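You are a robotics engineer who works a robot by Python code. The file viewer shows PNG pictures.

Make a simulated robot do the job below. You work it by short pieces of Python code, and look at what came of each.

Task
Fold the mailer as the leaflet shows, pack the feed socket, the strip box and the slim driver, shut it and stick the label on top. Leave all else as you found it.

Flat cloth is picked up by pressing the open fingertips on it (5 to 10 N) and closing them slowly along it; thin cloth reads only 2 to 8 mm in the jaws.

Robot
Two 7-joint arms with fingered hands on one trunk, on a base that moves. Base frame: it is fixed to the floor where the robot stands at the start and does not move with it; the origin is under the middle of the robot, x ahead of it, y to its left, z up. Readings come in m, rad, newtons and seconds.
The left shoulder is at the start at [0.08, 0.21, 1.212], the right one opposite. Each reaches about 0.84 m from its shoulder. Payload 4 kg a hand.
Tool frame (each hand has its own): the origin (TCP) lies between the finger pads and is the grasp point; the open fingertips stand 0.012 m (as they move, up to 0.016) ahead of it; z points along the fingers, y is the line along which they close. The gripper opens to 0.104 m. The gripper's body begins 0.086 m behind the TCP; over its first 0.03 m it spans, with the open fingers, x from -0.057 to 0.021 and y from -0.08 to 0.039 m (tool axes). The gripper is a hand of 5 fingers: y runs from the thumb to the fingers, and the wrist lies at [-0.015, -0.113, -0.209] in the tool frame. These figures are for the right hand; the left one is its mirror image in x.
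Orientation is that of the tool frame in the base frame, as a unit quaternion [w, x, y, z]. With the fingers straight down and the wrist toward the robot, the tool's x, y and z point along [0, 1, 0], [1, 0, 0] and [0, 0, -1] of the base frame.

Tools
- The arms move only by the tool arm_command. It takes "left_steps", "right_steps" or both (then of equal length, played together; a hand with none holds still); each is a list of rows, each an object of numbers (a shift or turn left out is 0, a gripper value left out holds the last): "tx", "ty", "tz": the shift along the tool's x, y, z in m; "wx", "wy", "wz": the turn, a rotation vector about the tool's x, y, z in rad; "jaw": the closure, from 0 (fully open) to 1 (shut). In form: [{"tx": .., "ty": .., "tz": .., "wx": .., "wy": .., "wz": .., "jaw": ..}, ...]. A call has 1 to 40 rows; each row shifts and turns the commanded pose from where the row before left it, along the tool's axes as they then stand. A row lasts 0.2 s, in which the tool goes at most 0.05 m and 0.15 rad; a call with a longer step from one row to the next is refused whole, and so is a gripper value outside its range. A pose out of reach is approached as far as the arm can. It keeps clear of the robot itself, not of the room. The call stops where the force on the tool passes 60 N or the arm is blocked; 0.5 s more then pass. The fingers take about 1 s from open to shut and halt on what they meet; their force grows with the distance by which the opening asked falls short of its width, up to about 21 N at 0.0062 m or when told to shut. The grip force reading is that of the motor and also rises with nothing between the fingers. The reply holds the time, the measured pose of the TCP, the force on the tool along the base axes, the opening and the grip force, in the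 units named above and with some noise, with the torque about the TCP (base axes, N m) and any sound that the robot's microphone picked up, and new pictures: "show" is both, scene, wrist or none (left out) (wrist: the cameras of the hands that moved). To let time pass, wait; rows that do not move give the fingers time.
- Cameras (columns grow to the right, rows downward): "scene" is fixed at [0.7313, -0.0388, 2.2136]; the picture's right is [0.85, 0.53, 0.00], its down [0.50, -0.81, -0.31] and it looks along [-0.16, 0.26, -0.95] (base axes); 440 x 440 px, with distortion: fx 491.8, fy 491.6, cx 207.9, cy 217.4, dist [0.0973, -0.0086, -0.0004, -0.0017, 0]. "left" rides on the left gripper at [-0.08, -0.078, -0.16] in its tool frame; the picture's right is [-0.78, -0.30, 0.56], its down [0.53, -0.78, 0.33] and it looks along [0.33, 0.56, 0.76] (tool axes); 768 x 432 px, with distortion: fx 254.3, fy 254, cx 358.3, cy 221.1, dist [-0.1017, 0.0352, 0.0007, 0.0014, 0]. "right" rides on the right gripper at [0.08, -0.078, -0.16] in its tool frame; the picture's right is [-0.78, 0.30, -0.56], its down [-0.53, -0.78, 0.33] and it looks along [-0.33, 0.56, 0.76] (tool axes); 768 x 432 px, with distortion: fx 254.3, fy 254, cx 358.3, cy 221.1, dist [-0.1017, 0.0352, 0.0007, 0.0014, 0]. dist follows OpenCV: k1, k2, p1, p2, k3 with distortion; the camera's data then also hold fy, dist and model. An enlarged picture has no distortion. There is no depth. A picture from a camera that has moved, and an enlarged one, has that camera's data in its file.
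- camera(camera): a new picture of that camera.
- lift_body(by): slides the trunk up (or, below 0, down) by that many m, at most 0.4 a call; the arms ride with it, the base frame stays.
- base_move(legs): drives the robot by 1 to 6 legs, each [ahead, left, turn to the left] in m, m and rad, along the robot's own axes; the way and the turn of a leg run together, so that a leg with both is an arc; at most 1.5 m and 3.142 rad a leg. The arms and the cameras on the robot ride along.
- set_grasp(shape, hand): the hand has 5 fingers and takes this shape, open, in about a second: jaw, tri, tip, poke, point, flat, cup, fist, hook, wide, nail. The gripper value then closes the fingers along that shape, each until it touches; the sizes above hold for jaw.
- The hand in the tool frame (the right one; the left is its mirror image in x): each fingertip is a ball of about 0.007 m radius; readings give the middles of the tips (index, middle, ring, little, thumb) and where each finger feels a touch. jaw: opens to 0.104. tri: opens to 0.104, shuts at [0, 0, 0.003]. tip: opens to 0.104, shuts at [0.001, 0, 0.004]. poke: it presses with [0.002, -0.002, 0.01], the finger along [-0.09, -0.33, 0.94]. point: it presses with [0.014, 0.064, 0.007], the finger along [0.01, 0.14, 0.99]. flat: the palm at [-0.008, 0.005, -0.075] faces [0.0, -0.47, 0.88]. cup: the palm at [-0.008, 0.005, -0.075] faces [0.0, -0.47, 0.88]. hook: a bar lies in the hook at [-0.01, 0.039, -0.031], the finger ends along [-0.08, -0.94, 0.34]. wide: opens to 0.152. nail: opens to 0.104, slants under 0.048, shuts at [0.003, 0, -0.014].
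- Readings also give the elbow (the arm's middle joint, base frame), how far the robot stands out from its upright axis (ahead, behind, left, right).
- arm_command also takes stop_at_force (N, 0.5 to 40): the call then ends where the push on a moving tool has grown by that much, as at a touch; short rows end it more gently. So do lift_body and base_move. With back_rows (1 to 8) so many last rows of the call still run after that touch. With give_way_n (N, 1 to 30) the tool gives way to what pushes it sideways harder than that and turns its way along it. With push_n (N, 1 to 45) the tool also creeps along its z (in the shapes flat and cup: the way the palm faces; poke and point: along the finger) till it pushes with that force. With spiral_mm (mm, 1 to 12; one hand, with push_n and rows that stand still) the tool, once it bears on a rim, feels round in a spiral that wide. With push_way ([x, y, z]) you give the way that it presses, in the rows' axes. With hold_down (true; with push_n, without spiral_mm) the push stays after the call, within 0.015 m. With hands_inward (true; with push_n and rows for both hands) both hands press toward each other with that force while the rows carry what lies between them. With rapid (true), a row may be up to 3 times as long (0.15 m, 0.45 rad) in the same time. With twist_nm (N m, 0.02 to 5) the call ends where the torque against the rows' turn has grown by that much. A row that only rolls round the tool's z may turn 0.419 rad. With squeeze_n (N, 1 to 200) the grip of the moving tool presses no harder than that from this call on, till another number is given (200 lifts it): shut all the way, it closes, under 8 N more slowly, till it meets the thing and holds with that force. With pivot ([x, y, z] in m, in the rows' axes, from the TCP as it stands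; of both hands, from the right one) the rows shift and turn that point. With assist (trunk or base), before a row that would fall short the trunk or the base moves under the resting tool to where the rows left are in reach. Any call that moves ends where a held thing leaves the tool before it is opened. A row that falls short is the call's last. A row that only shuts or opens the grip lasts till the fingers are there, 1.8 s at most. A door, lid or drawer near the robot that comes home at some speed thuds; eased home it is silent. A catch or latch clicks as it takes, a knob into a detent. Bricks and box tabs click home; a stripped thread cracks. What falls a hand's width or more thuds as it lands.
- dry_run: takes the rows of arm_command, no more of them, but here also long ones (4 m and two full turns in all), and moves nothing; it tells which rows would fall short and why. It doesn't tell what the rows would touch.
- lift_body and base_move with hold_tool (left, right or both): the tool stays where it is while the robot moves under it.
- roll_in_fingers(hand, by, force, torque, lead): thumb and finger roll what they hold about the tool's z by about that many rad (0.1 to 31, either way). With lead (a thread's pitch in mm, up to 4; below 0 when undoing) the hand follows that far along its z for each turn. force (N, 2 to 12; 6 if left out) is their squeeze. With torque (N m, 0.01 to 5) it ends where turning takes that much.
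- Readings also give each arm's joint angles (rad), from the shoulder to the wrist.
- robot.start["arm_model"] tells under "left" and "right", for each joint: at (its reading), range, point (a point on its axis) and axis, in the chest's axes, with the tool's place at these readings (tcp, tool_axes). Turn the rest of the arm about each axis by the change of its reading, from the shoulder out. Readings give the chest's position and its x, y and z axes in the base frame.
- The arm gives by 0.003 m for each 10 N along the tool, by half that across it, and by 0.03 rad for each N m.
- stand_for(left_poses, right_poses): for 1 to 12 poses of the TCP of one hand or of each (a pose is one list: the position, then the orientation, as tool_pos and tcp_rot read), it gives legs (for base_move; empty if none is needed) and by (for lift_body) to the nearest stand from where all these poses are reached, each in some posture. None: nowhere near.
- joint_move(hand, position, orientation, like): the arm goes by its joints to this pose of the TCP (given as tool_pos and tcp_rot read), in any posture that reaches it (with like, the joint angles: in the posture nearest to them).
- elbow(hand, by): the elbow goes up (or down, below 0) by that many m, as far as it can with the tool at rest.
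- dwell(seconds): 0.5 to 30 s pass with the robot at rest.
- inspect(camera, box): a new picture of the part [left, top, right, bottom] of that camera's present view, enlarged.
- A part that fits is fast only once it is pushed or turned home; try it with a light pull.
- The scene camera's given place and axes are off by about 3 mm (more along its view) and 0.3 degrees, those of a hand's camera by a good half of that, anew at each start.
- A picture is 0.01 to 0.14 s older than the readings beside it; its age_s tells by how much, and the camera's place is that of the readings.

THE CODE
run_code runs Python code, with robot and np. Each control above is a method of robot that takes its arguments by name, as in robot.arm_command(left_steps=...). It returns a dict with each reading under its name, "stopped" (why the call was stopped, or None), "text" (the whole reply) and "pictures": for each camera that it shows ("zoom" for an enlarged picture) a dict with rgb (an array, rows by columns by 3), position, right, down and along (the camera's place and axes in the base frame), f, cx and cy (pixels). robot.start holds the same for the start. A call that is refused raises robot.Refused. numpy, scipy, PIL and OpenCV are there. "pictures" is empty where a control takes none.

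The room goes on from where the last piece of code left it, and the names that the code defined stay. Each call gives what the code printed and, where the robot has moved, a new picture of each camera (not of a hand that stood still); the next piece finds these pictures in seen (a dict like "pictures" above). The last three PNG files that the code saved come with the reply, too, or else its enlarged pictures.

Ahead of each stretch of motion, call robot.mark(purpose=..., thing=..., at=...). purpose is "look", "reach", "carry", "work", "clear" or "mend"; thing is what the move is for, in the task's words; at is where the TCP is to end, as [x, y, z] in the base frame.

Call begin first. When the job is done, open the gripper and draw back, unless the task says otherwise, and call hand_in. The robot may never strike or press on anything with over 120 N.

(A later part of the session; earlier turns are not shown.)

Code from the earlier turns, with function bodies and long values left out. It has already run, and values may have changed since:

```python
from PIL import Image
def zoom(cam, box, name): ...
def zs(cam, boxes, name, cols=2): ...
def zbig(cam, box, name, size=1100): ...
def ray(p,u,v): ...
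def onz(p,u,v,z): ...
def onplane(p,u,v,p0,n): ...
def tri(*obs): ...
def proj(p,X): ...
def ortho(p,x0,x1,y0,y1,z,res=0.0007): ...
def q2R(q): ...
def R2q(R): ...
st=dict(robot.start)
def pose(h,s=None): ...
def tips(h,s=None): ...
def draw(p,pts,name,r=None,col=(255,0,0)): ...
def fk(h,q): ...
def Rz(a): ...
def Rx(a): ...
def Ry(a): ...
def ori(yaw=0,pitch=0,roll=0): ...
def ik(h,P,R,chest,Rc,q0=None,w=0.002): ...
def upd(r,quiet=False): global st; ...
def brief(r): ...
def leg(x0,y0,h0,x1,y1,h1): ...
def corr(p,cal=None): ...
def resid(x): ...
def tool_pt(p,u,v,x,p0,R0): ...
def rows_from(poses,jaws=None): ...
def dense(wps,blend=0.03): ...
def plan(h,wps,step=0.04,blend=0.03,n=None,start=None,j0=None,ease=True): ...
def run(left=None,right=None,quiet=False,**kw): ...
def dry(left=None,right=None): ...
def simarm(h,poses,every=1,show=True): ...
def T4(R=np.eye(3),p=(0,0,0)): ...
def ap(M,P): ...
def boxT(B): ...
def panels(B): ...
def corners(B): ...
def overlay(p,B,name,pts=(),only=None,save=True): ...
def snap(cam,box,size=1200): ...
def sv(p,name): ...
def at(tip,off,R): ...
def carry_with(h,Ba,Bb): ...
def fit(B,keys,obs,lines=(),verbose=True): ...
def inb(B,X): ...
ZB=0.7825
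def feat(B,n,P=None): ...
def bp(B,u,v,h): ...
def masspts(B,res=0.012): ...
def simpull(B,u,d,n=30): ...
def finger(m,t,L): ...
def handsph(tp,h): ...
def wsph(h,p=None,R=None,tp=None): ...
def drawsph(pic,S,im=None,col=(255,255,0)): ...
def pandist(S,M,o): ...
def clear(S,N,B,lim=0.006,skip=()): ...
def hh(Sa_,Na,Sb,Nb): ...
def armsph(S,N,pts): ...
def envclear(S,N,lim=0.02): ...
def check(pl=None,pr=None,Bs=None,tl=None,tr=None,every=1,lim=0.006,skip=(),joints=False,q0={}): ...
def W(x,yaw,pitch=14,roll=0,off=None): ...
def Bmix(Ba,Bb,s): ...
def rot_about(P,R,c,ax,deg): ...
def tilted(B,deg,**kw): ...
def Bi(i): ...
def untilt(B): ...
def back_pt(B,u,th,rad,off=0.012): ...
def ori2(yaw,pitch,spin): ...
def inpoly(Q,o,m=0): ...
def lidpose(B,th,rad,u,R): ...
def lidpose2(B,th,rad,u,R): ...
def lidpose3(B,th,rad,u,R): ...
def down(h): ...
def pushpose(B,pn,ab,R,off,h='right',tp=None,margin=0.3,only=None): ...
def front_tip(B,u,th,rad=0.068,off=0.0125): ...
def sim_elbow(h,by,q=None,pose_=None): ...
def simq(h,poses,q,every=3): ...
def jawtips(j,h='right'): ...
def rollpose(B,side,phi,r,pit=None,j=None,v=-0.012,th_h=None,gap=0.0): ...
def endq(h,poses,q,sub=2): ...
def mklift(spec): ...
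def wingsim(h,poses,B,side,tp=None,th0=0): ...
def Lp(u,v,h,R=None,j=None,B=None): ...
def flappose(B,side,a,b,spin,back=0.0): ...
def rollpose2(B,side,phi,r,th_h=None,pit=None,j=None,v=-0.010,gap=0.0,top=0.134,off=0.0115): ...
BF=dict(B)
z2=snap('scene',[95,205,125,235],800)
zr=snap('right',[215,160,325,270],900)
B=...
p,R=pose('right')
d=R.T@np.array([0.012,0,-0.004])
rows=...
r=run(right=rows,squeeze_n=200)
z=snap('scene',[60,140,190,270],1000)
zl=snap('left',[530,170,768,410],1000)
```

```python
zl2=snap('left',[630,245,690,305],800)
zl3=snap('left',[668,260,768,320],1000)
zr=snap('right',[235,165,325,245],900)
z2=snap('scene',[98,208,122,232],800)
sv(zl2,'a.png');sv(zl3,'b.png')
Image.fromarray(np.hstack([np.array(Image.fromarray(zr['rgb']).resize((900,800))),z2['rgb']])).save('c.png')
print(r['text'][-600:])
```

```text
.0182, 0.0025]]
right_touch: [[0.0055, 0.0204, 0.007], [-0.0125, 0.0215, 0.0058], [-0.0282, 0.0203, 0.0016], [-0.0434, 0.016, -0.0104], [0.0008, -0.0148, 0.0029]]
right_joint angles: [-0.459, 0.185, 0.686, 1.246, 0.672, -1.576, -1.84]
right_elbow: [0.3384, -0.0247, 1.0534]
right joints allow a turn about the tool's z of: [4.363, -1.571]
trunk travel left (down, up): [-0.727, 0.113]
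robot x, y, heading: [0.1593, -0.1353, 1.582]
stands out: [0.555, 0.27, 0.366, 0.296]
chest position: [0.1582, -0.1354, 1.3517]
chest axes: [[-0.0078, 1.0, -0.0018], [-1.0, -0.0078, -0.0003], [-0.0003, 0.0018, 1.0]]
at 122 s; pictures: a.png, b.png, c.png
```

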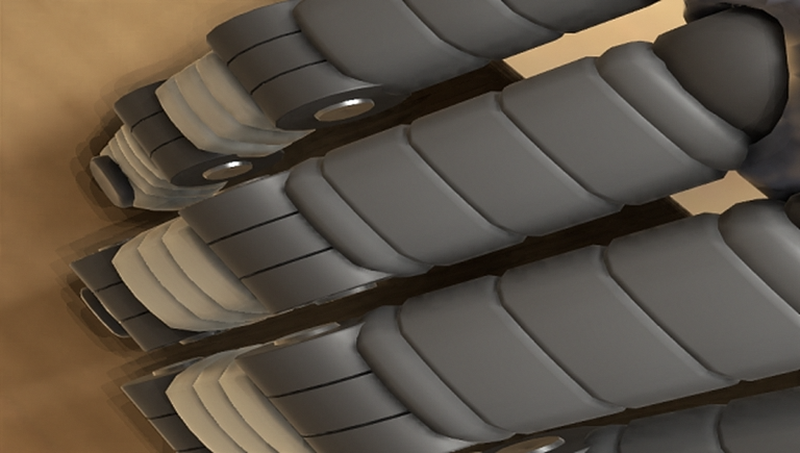

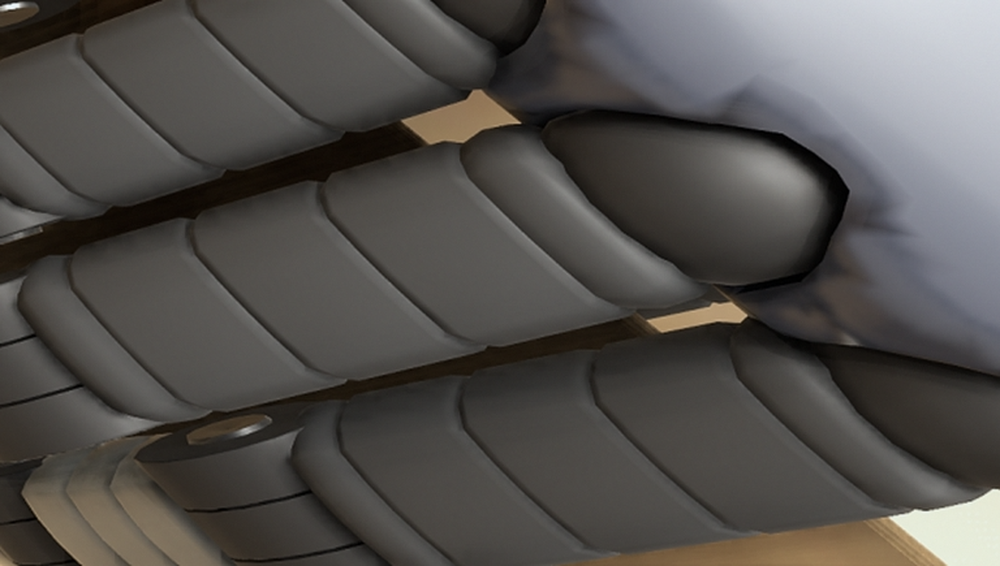

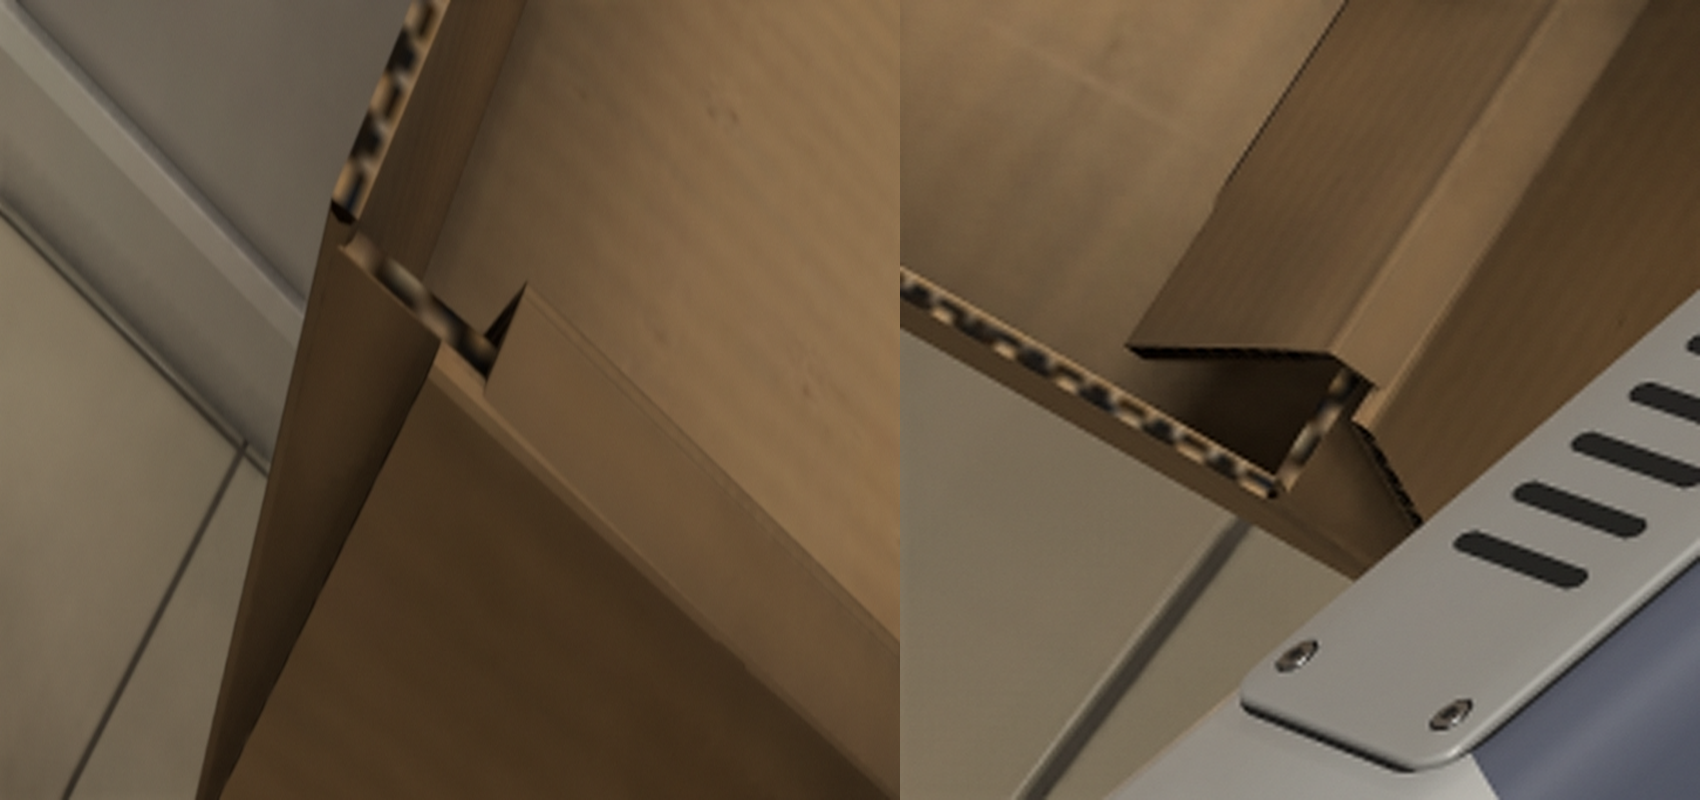

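```python
print(zr['rgb'].shape,z2['rgb'].shape,zl['rgb'].shape)
sy=zr['rgb'].shape[0]/800
cz,cl,cr,c2=corr(z),corr(zl),corr(zr),corr(z2)
P={}
P['tipNear']=tri((c2,226,346),(cl,592,497))
P['iNear']=tri((c2,433,352),(cr,527,283*sy),(cl,921,477))
P['bNear']=tri((c2,478,388),(cr,484,398*sy))
P['shNear']=tri((c2,464,427),(cr,430,372*sy))
P['front']=tri((c2,372,492),(cr,343,215*sy),(cl,950,514))
P['slotLfar']=tri((cz,84,124),(cl,28,407))
P['iFar']=tri((cz,626,241),(cl,470,103))
for k,v in P.items(): print(k,v)
def zoomat(cam,X,half,size=900):
    pic=robot.camera(camera=cam)['pictures'][cam]; pic['cam']=cam
    u,v=proj(corr(pic),X); 
    if cam=='scene': box=[u-half,v-half,u+half,v+half]
    else: box=[u-half*16/9,v-half,u+half*16/9,v+half]
    H,W_=pic['rgb'].shape[:2]
    dx=max(0,-box[0])-max(0,box[2]-W_); dy=max(0,-box[1])-max(0,box[3]-H)
    return snap(cam,[box[0]+dx,box[1]+dy,box[2]+dx,box[3]+dy],size)
za=zoomat('left',bp(BF,0.103,-0.046,0.005),36,1100); sv(za,'a.png')
zb=zoomat('left',bp(BF,0.103,0.055,0.005),30,1100); sv(zb,'b.png')
```

```text
(510, 900, 3) (800, 800, 3) (566, 1000, 3)
tipNear (array([0.2161, 0.1828, 0.8008]), [0.0002, 0.0002])
iNear (array([0.2607, 0.182 , 0.8736]), [0.0003, 0.0019, 0.0019])
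bNear (array([0.2642, 0.1836, 0.8656]), [0.0011, 0.0011])
shNear (array([0.265 , 0.1793, 0.8645]), [0.0008, 0.0008])
front (array([0.2627, 0.1682, 0.8676]), [0.001, 0.0015, 0.0006])
slotLfar (array([0.    , 0.2995, 0.7839]), [0.0002, 0.0002])
iFar (array([0.2532, 0.3486, 0.8748]), [0.0001, 0.0001])
at 122 s; pictures: a.png, b.png
```

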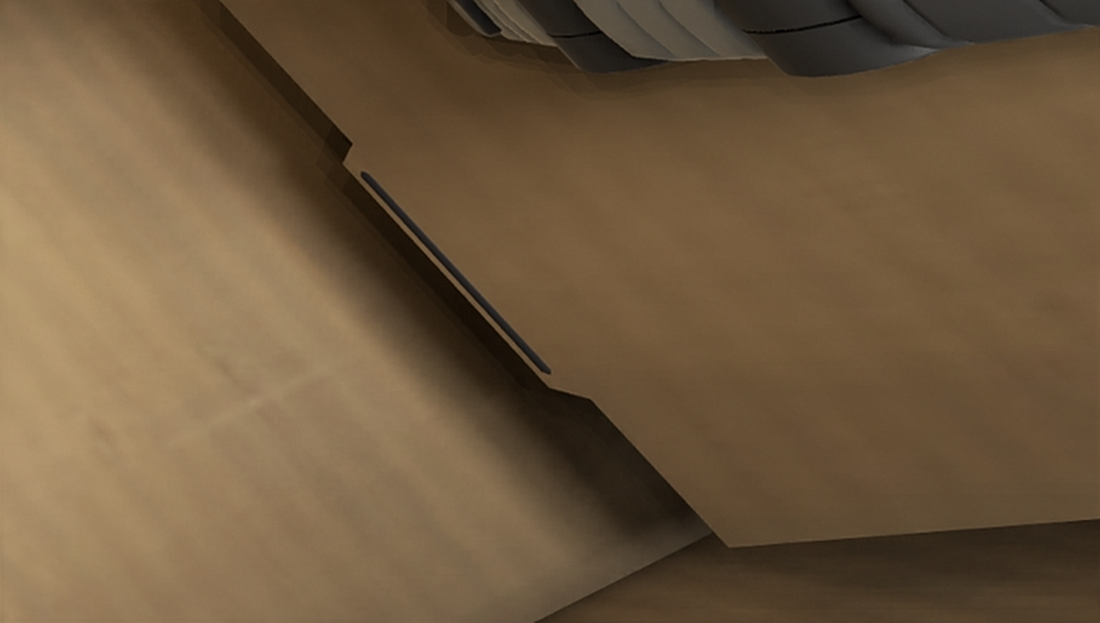

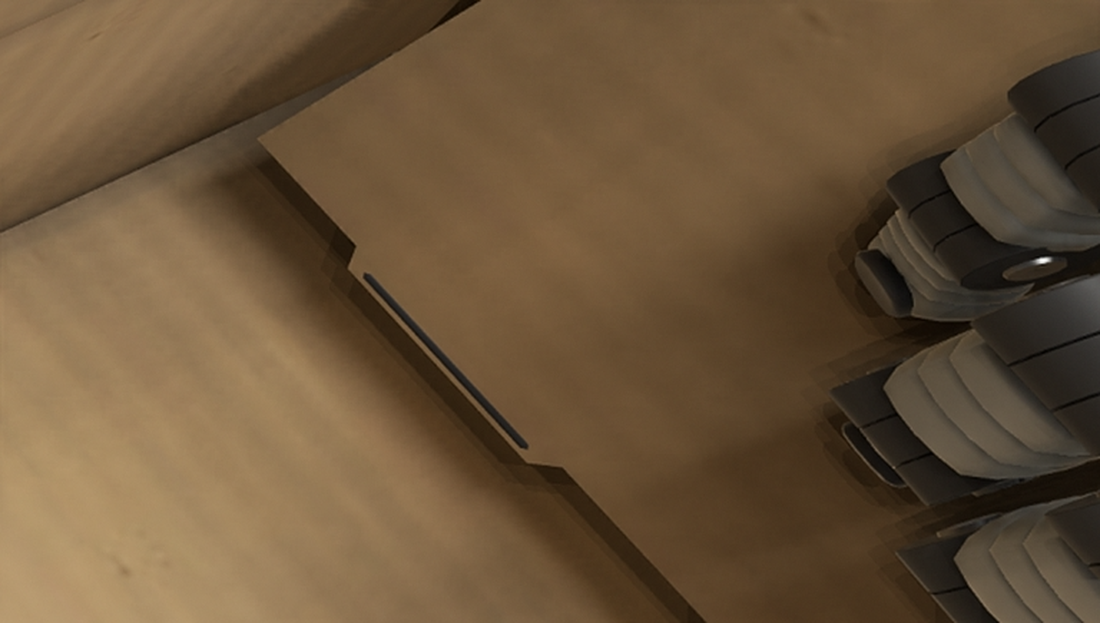

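```python
print(np.array(st['right_fingertips']), st['right_wrist_torque'])
print(jawtips((0.104-st['right_gripper_width'])/0.104).round(4))
Xn=np.array([0.259,0.181,0.869]); Xf=np.array([0.252,0.350,0.869])
a1=zoomat('scene',Xn,7,700); a2=zoomat('scene',Xf,7,700)
b1=zoomat('right',Xn,14,900); c1=zoomat('left',Xn,22,900); c2_=zoomat('left',Xf,14,900)
Image.fromarray(np.hstack([a1['rgb'],a2['rgb']])).save('a.png'); sv(b1,'b.png')
Image.fromarray(np.vstack([c1['rgb'],c2_['rgb']])).save('c.png'); print(c1['rgb'].shape)
```

```text
[[ 0.0064  0.0251  0.0038]
 [-0.0109  0.0261  0.0038]
 [-0.0282  0.0251  0.    ]
 [-0.0429  0.0209 -0.0119]
 [ 0.0007 -0.0182  0.0025]] [0.02, 0.06, 0.14]
[[ 0.006   0.0226  0.0037]
 [-0.011   0.0226  0.004 ]
 [-0.0273  0.0236  0.    ]
 [-0.0423  0.0241 -0.0141]
 [ 0.     -0.0236  0.0027]]
(510, 900, 3)
at 122 s; pictures: a.png, b.png, c.png
```

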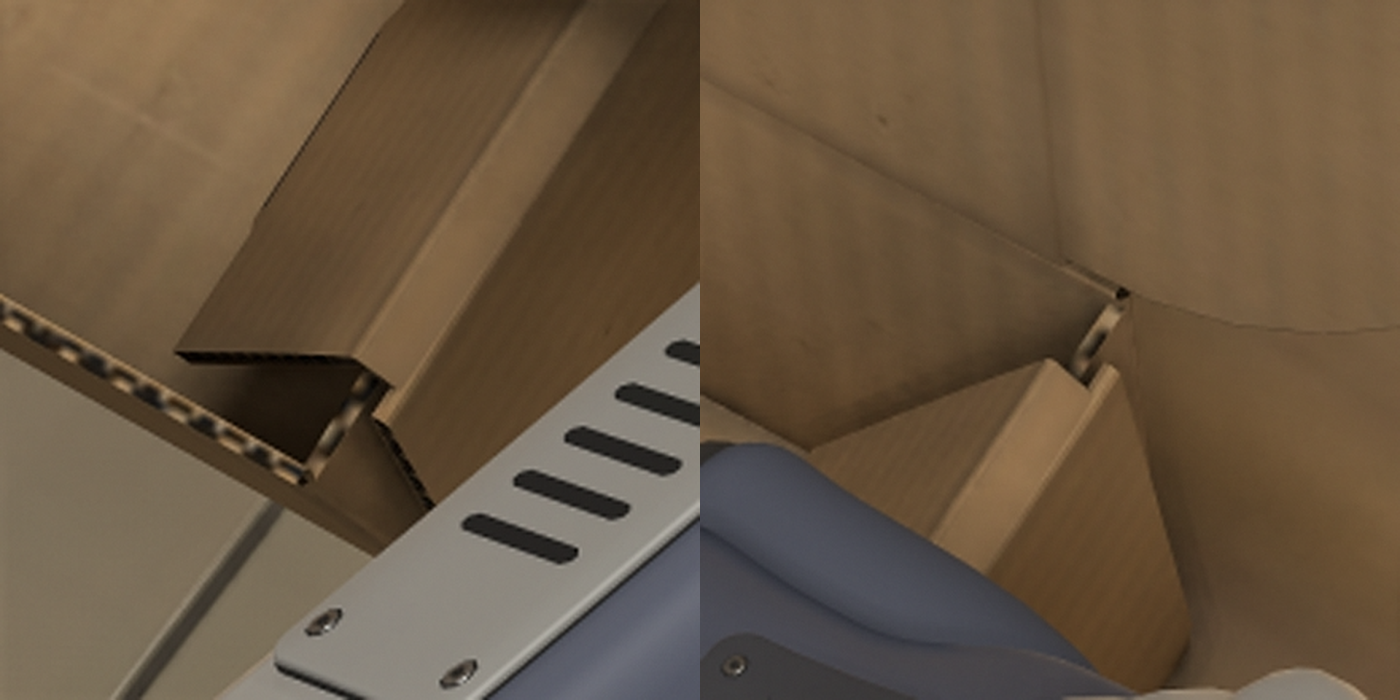

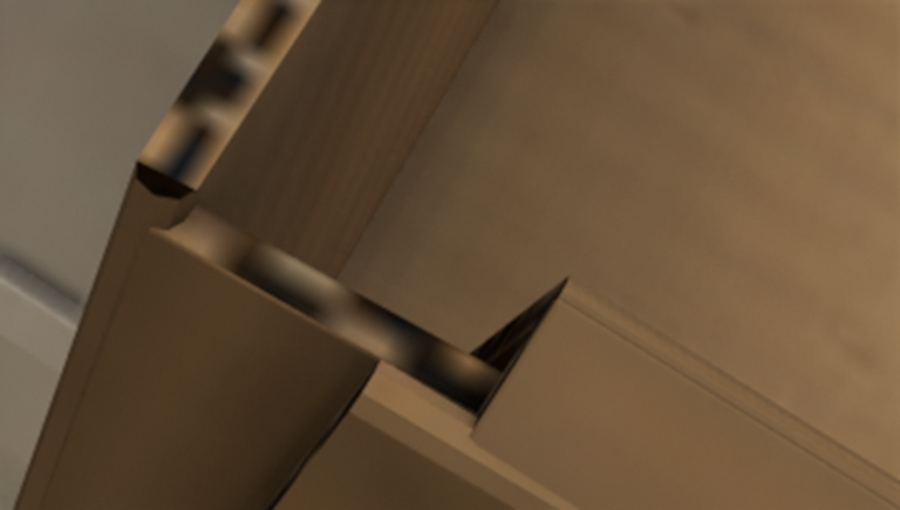

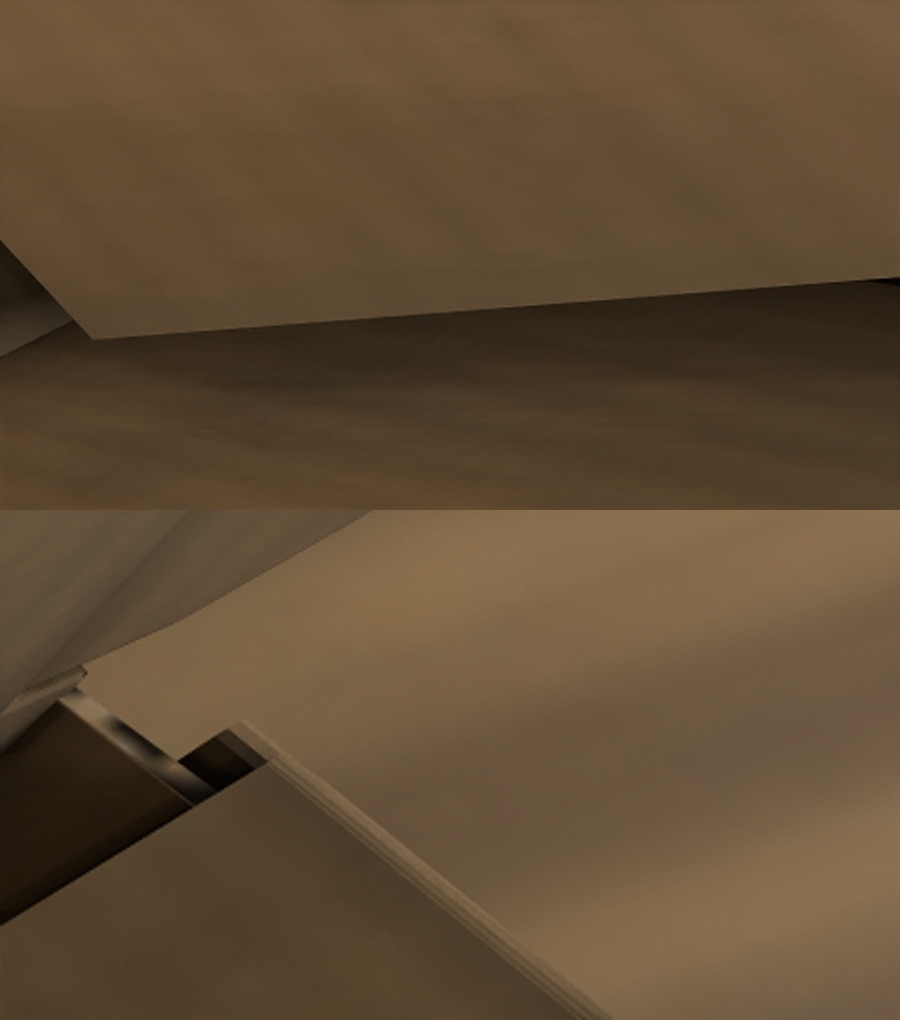

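```python
A1,A2,B1,C1,C2=[corr(x) for x in(a1,a2,b1,c1,c2_)]
for k,o in dict(iFar=[(A2,348,358),(C2,270,250)],shFar=[(A2,413,367),(C2,245,210)],earBtop=[(A2,412,305),(C2,70,186)],iNear=[(A1,355,358),(B1,568,277)],bNear=[(A1,395,388),(B1,472,436)],shNearIn=[(A1,374,415),(B1,382,360)],shNearOut=[(A1,386,425),(B1,352,405)],frontTopIn=[(A1,308,466),(B1,195,190)],tipNear=[(A1,175,352),(C1,93,339)]).items():
    X,e=tri(*o); print(k,X,e)
print(B1['position'],C2['position'])
# bridge direction from the right camera alone: both corners lie in one cross-section plane
yaw_=np.degrees(np.arctan2(0.2607-0.2532,0.3486-0.182)); print('yaw',yaw_)
n=Rz(yaw_)[:,1]; X0=tri((A1,355,358),(B1,568,277))[0]
for nm,(u,v) in dict(i=(568,277),b=(472,436),b_in=(478,412),edge=(472,355)).items(): print(nm,((onplane(B1,u,v,X0,n)-X0)@Rz(yaw_)).round(4))
for nm,(u,v) in dict(i=(355,358),b=(395,388),tip=(175,352)).items(): print('scene',nm,((onplane(A1,u,v,X0,n)-X0)@Rz(yaw_)).round(4))
```

```text
iFar [0.2533 0.3486 0.8746] [0.0, 0.0]
shFar [0.2591 0.353  0.8702] [0.0, 0.0]
earBtop [0.2532 0.3606 0.8669] [0.0001, 0.0001]
iNear [0.2607 0.1829 0.8731] [0.001, 0.001]
bNear [0.2644 0.1835 0.8661] [0.001, 0.001]
shNearIn [0.2646 0.1791 0.8673] [0.0009, 0.0009]
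shNearOut [0.2659 0.1792 0.8655] [0.0009, 0.0009]
frontTopIn [0.2609 0.17   0.8653] [0.0007, 0.0007]
tipNear [0.216  0.1825 0.8006] [0.0002, 0.0002]
[0.3558 0.1738 0.9782] [-0.0459  0.3     1.1603]
yaw 2.5776014811173282
i [0.0063 0.     0.0073]
b [ 0.0124 -0.      0.004 ]
b_in [0.01   0.     0.0025]
edge [-0.0003 -0.     -0.0071]
scene i [-0.0018  0.     -0.0056]
scene b [ 0.0028 -0.     -0.0101]
scene tip [-0.0409  0.     -0.0622]
at 122 s; pictures: none, as the robot has not moved
```

```python
r=upd(robot.dwell(seconds=1.0))
z=snap('scene',[0,80,200,280],1200)
zl=snap('left',[300,190,768,432],1400)
sv(z,'a.png'); sv(zl,'b.png')
```

```text
t=123.1 stopped=None
  l p=[-0.0487, 0.3697, 0.9803] F=[3.1, 0.0, -1.2] w=0.0003 g=8.2 elbow=[0.0005, 0.0295, 1.0694]
  r p=[0.2513, 0.2557, 0.8321] F=[-3.3, 1.4, 3.9] w=0.0299 g=20.8 elbow=[0.3384, -0.0247, 1.0534]
  > left_mean force: [2.58, -0.41, -1.73]
  > left_touch: [[-0.0071, 0.0003, 0.0044], [0.0102, -0.0026, 0.0039], [0.0264, -0.0047, -0.0004], -, [0.0005, -0.0038, 0.0024]]
  > right_mean force: [-2.89, 0.31, 4.28]
  > right_touch: [[0.006, 0.0209, 0.0063], [-0.011, 0.0202, 0.0062], [-0.0278, 0.0199, 0.0022], [-0.0426, 0.0159, -0.0097], [0.0003, -0.0146, 0.003]]
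at 123 s; pictures: scene, a.png, b.png
```

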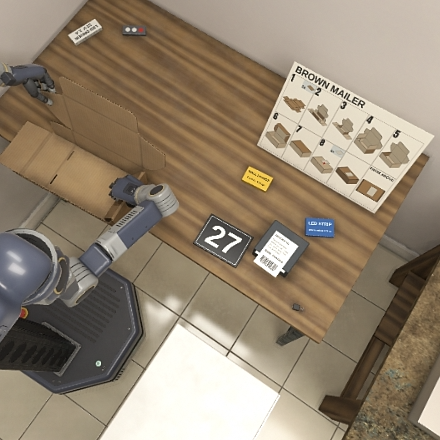

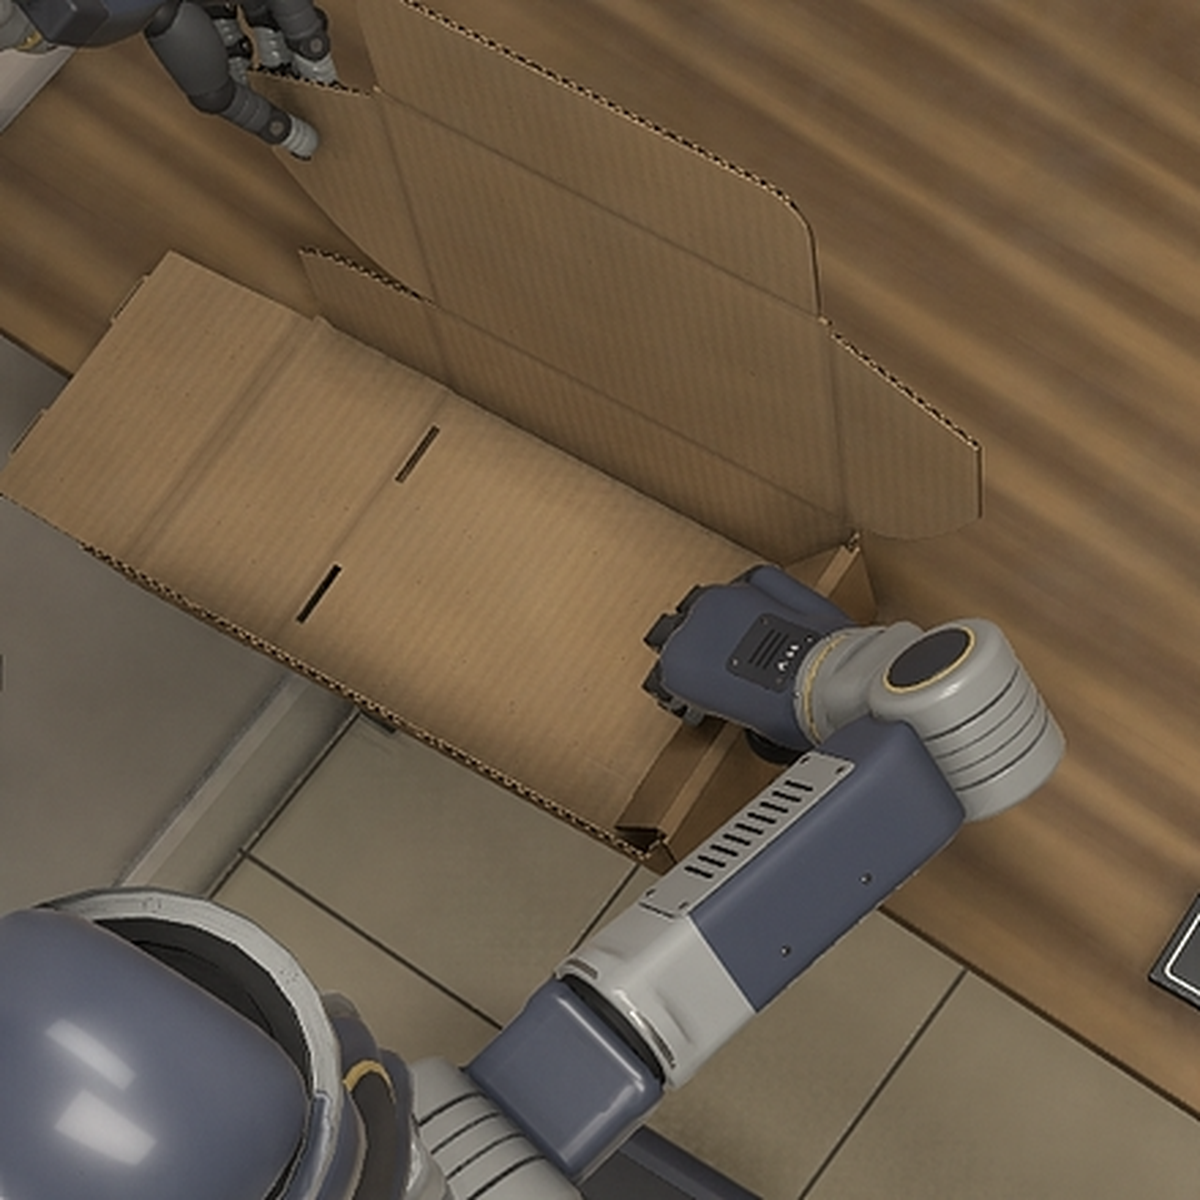

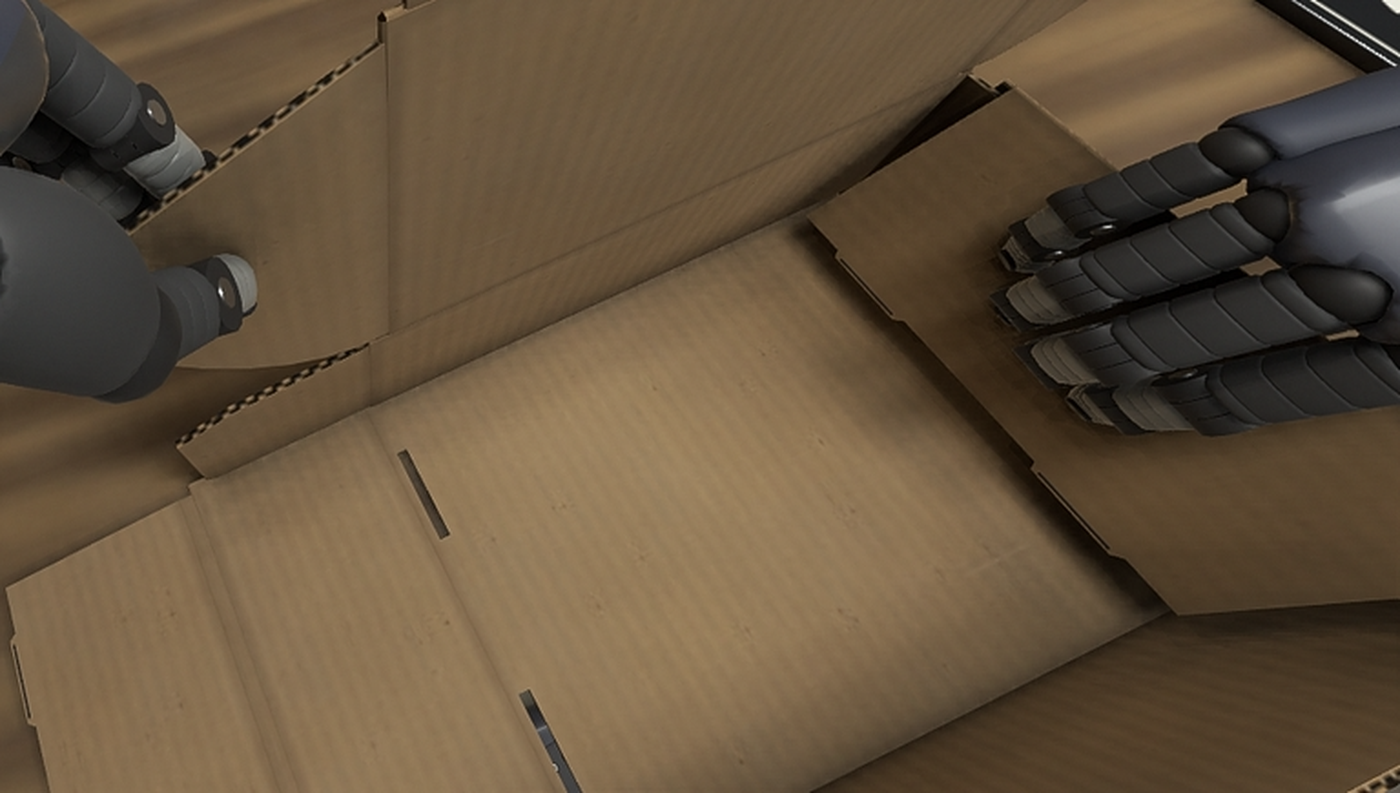

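```python
B=fit(dict(BF,oR=87,bR=58,iR=93,lid=0,tilt=0,x=0.128,yaw=2.5),['x','y','yaw','back','front','oR','iR','lid','fL'],[(z,'slotLfar',418,454),(z,'slotLnear',320,593),(z,'LtipFar',170,250),(z,'flapR.m',979,449),(z,'earBL.m',301,252),(z,'earFL.m',83,545),(z,'frontR.m',644,857),(z,'backR.m',856,535),(z,'hingeR',848,523),(z,'RtipNear.o',615,828),(zl,'slotLfar',424,494),(zl,'LtipFar',6,589),(zl,'earBL.m',178,444),(zl,'baseBL',370,407),(zl,'hingeL',389,333),(zl,'lidL',385,17),(zl,'RtipFar.o',808,216),(zl,'RtipNear.o',1178,615),(zl,'backR.m',971,70)])
overlay(z,B,'a.png'); overlay(zl,B,'b.png')
```

```text
{'x': 0.1279, 'y': 0.259, 'yaw': 2.4824, 'back': 84.7917, 'front': 84.8077, 'oR': 93.2811, 'iR': 96.0239, 'lid': -3.5569, 'fL': 0.0} res mm [ 0.3  0.6 -0.7  1.1  1.7  0.8  1.  -0.3 -0.1 -2.1 -0.8 -1.4  0.6  0.8  2.4 -2.8 -1.7  0.4 -0.1  0.9 -0.2  0.   1.7 -0.7 -1.6  0.8 -1.6 -1.7 -0.2  1.9 -0.3
  3.  -0.6 -0.2  0.4  0.4  0.7 -1.2]
at 123 s; pictures: a.png, b.png
```

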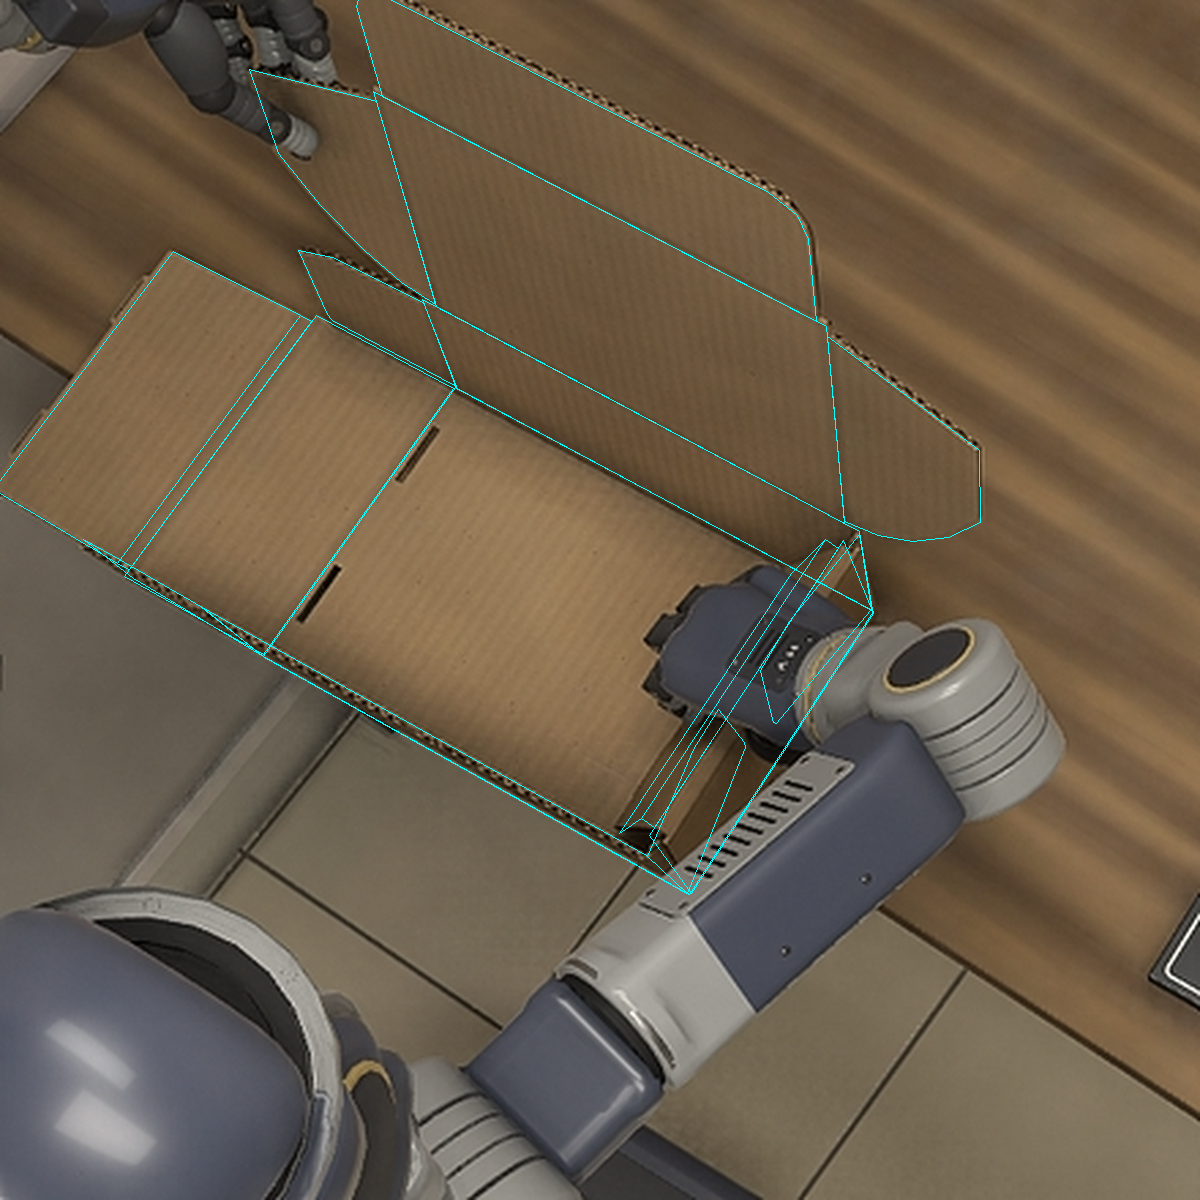

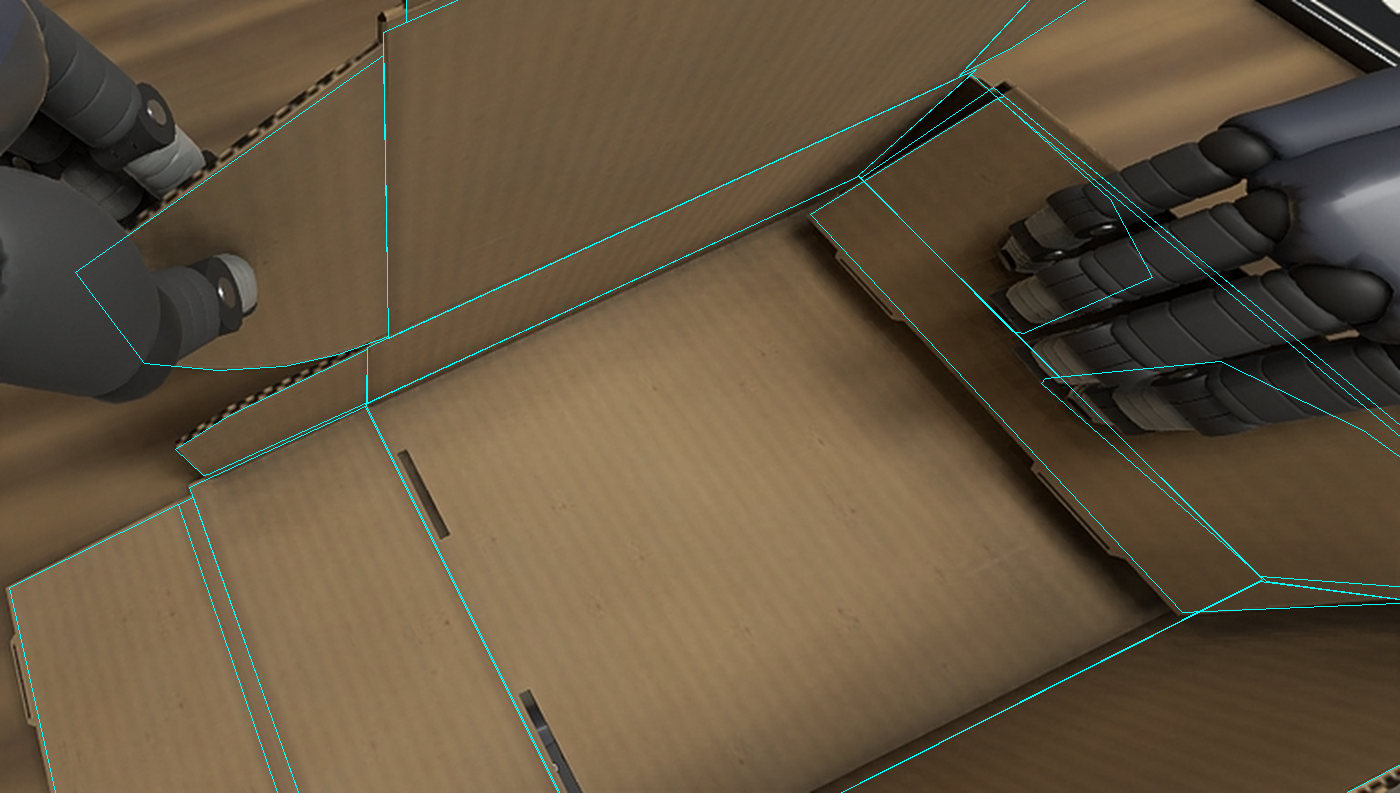

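```python
BF=dict(B,oR=88,bR=58,iR=93,eFR=90,eBR=90,lid=0,back=82); yb=BF['yaw']
RL=ori(yb,0,-11)
p,R=pose('left'); Lflap=(p,R)
w1=[(p-R[:,2]*0.02,R,0.55),(p-R[:,2]*0.066+[0,-0.01,0],R,0.45),(bp(BF,-0.15,0.0,0.235),ori(yb,-2,-18),0.45),Lp(-0.02,-0.085,0.14,j=0.4),Lp(0.012,-0.089,0.105,j=0.4),Lp(0.015,-0.089,0.070,j=0.4)]
rows_a,Pa=plan('left',w1,step=0.045,blend=0.025,j0=0.6)
rows_a=[{'jaw':0.6}]+rows_a; Pa=[Pa[0]]+Pa
w2=[Lp(0.015,-0.056,0.070,j=0.4)]
rows_b,Pb=plan('left',w2,n=3,start=Pa[-1],j0=0.4)
jj=[r_.get('jaw',0.6) for r_ in [{}]+rows_a+rows_b]
qq=check(pl=Pa+Pb[1:],Bs=lambda i:BF if i<len(Pa)+2 else dict(BF,front=92),tl=lambda i:jawtips(jj[i],'left'),joints=True,lim=0.012,skip=('oR','bR','eFR','eBR'))
t=dry(left=rows_a+rows_b)
```

```text
0 elbow-elbow 229  | L:   [-0.41  0.4   0.91  1.61  0.31 -1.5  -0.36] | R: iR/idx(out)8 iR/idxtip(out)-7 iR/mid(out)12 iR/midtip(out)-6 iR/ring(out)11 iR/ringtip(out)-6 iR/lit(out)6 iR/littip(out)-7 iR/thenar(in)8 iR/thumb(in)9  
1 elbow-elbow 229  | L:   [-0.41  0.4   0.91  1.61  0.31 -1.5  -0.36] | R: iR/idx(out)8 iR/idxtip(out)-7 iR/mid(out)12 iR/midtip(out)-6 iR/ring(out)11 iR/ringtip(out)-6 iR/lit(out)6 iR/littip(out)-7 iR/thenar(in)8 iR/thumb(in)9  
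2 elbow-elbow 231  | L:   [-0.38  0.43  0.9   1.62  0.29 -1.55 -0.36] | R: iR/idx(out)8 iR/idxtip(out)-7 iR/mid(out)12 iR/midtip(out)-6 iR/ring(out)11 iR/ringtip(out)-6 iR/lit(out)6 iR/littip(out)-7 iR/thenar(in)8 iR/thumb(in)9  
3 elbow-elbow 236  | L:   [-0.32  0.49  0.88  1.68  0.27 -1.67 -0.37] | R: iR/idx(out)8 iR/idxtip(out)-7 iR/mid(out)12 iR/midtip(out)-6 iR/ring(out)11 iR/ringtip(out)-6 iR/lit(out)6 iR/littip(out)-7 iR/thenar(in)8 iR/thumb(in)9  
4 elbow-elbow 231  | L:   [-0.41  0.36  0.9   1.86  0.31 -1.69 -0.29] | R: iR/idx(out)8 iR/idxtip(out)-7 iR/mid(out)12 iR/midtip(out)-6 iR/ring(out)11 iR/ringtip(out)-6 iR/lit(out)6 iR/littip(out)-7 iR/thenar(in)8 iR/thumb(in)9  
5 elbow-elbow 257  | L:   [-0.53  0.11  0.86  2.03  0.38 -1.59 -0.11] | R: iR/idx(out)8 iR/idxtip(out)-7 iR/mid(out)12 iR/midtip(out)-6 iR/ring(out)11 iR/ringtip(out)-6 iR/lit(out)6 iR/littip(out)-7 iR/thenar(in)8 iR/thumb(in)9  
6 idxtip-mid 239  | L:   [-0.58 -0.14  0.71  2.15  0.39 -1.42  0.11] | R: iR/idx(out)8 iR/idxtip(out)-7 iR/mid(out)12 iR/midtip(out)-6 iR/ring(out)11 iR/ringtip(out)-6 iR/lit(out)6 iR/littip(out)-7 iR/thenar(in)8 iR/thumb(in)9  
7 idxtip-mid 199  | L:   [-0.63 -0.3   0.51  2.19  0.25 -1.25  0.32] | R: iR/idx(out)8 iR/idxtip(out)-7 iR/mid(out)12 iR/midtip(out)-6 iR/ring(out)11 iR/ringtip(out)-6 iR/lit(out)6 iR/littip(out)-7 iR/thenar(in)8 iR/thumb(in)9  
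8 idxtip-mid 160  | L:   [-0.67 -0.39  0.31  2.17  0.04 -1.13  0.53] | R: iR/idx(out)8 iR/idxtip(out)-7 iR/mid(out)12 iR/midtip(out)-6 iR/ring(out)11 iR/ringtip(out)-6 iR/lit(out)6 iR/littip(out)-7 iR/thenar(in)8 iR/thumb(in)9  
9 idxtip-mid 124  | L:   [-0.71 -0.41  0.13  2.12 -0.19 -1.08  0.75] | R: iR/idx(out)8 iR/idxtip(out)-7 iR/mid(out)12 iR/midtip(out)-6 iR/ring(out)11 iR/ringtip(out)-6 iR/lit(out)6 iR/littip(out)-7 iR/thenar(in)8 iR/thumb(in)9  
10 idxtip-mid 92  | L:   [-0.74 -0.39 -0.03  2.02 -0.39 -1.07  0.95] | R: iR/idx(out)8 iR/idxtip(out)-7 iR/mid(out)12 iR/midtip(out)-6 iR/ring(out)11 iR/ringtip(out)-6 iR/lit(out)6 iR/littip(out)-7 iR/thenar(in)8 iR/thumb(in)9  
11 idxtip-idx 63  | L:   [-0.76 -0.34 -0.1   1.9  -0.48 -1.04  1.07] | R: iR/idx(out)8 iR/idxtip(out)-7 iR/mid(out)12 iR/midtip(out)-6 iR/ring(out)11 iR/ringtip(out)-6 iR/lit(out)6 iR/littip(out)-7 iR/thenar(in)8 iR/thumb(in)9  
12 idx-idx 51  | L:   [-0.76 -0.32 -0.11  1.8  -0.51 -0.97  1.14] | R: iR/idx(out)8 iR/idxtip(out)-7 iR/mid(out)12 iR/midtip(out)-6 iR/ring(out)11 iR/ringtip(out)-6 iR/lit(out)6 iR/littip(out)-7 iR/thenar(in)8 iR/thumb(in)9  
13 idx-idx 50  | L:   [-0.76 -0.32 -0.11  1.76 -0.52 -0.94  1.16] | R: iR/idx(out)8 iR/idxtip(out)-7 iR/mid(out)12 iR/midtip(out)-6 iR/ring(out)11 iR/ringtip(out)-6 iR/lit(out)6 iR/littip(out)-7 iR/thenar(in)8 iR/thumb(in)9  
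14 idx-mid 46  | L: front/thumb(out)5 front/thumbtip(out)7  [-0.75 -0.3  -0.09  1.75 -0.5  -0.94  1.12] | R: iR/idx(out)8 iR/idxtip(out)-7 iR/mid(out)12 iR/midtip(out)-6 iR/ring(out)11 iR/ringtip(out)-6 iR/lit(out)6 iR/littip(out)-7 iR/thenar(in)8 iR/thumb(in)9  
15 idx-mid 41  | L: front/thumb(out)-6 front/thumbtip(out)-4  [-0.74 -0.27 -0.07  1.73 -0.47 -0.93  1.08] | R: iR/idx(out)8 iR/idxtip(out)-7 iR/mid(out)12 iR/midtip(out)-6 iR/ring(out)11 iR/ringtip(out)-6 iR/lit(out)6 iR/littip(out)-7 iR/thenar(in)8 iR/thumb(in)9  
16 idx-mid 38  | L: front/thumb(out)-7 front/thumbtip(out)-4  [-0.74 -0.24 -0.04  1.71 -0.44 -0.93  1.05] | R: iR/idx(out)8 iR/idxtip(out)-7 iR/mid(out)12 iR/midtip(out)-6 iR/ring(out)11 iR/ringtip(out)-6 iR/lit(out)6 iR/littip(out)-7 iR/thenar(in)8 iR/thumb(in)9  
every row is in reach
at 123 s; pictures: scene
```

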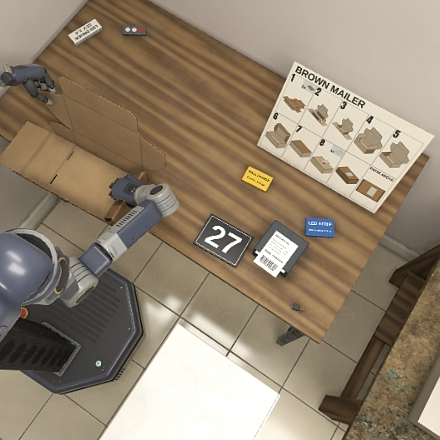

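```python
robot.mark(purpose='mend',thing='front wall of the mailer (reach to push it upright)',at=[float(x) for x in w1[-1][0]])
r=run(left=rows_a,right=[{'jaw':1.0}]*len(rows_a),squeeze_n=4)
z=snap('scene',[0,80,200,280],1200); overlay(z,BF,'a.png')
print(inb(BF,tips('left')).round(3),inb(BF,tips('right')).round(3))
```

```text
t=127.3 stopped=None
  l p=[0.1475, 0.1685, 0.8511] F=[0.7, -1.3, 0.1] w=0.0601 g=0.0 elbow=[-0.1365, -0.1366, 1.0753]
  r p=[0.2519, 0.2556, 0.8322] F=[-0.9, 0.6, 5.0] w=0.0336 g=3.8 elbow=[0.3398, -0.026, 1.053]
  > right_touch: [[0.0063, 0.0199, 0.0059], [-0.0113, 0.0201, 0.005], [-0.0267, 0.0193, 0.003], -, [0.0011, -0.0164, 0.0025]]
  > left joints allow a turn about the tool's z of: [1.92, -1.745]
  > right joints allow a turn about the tool's z of: [4.363, -1.571]
[[ 0.022 -0.054  0.065]
 [ 0.005 -0.053  0.063]
 [-0.011 -0.052  0.064]
 [-0.029 -0.05   0.072]
 [ 0.016 -0.13   0.067]] [[ 0.098 -0.014  0.048]
 [ 0.099  0.004  0.051]
 [ 0.101  0.019  0.054]
 [ 0.108  0.034  0.065]
 [ 0.144 -0.01   0.044]]
at 127 s; pictures: scene, right, left, a.png
```

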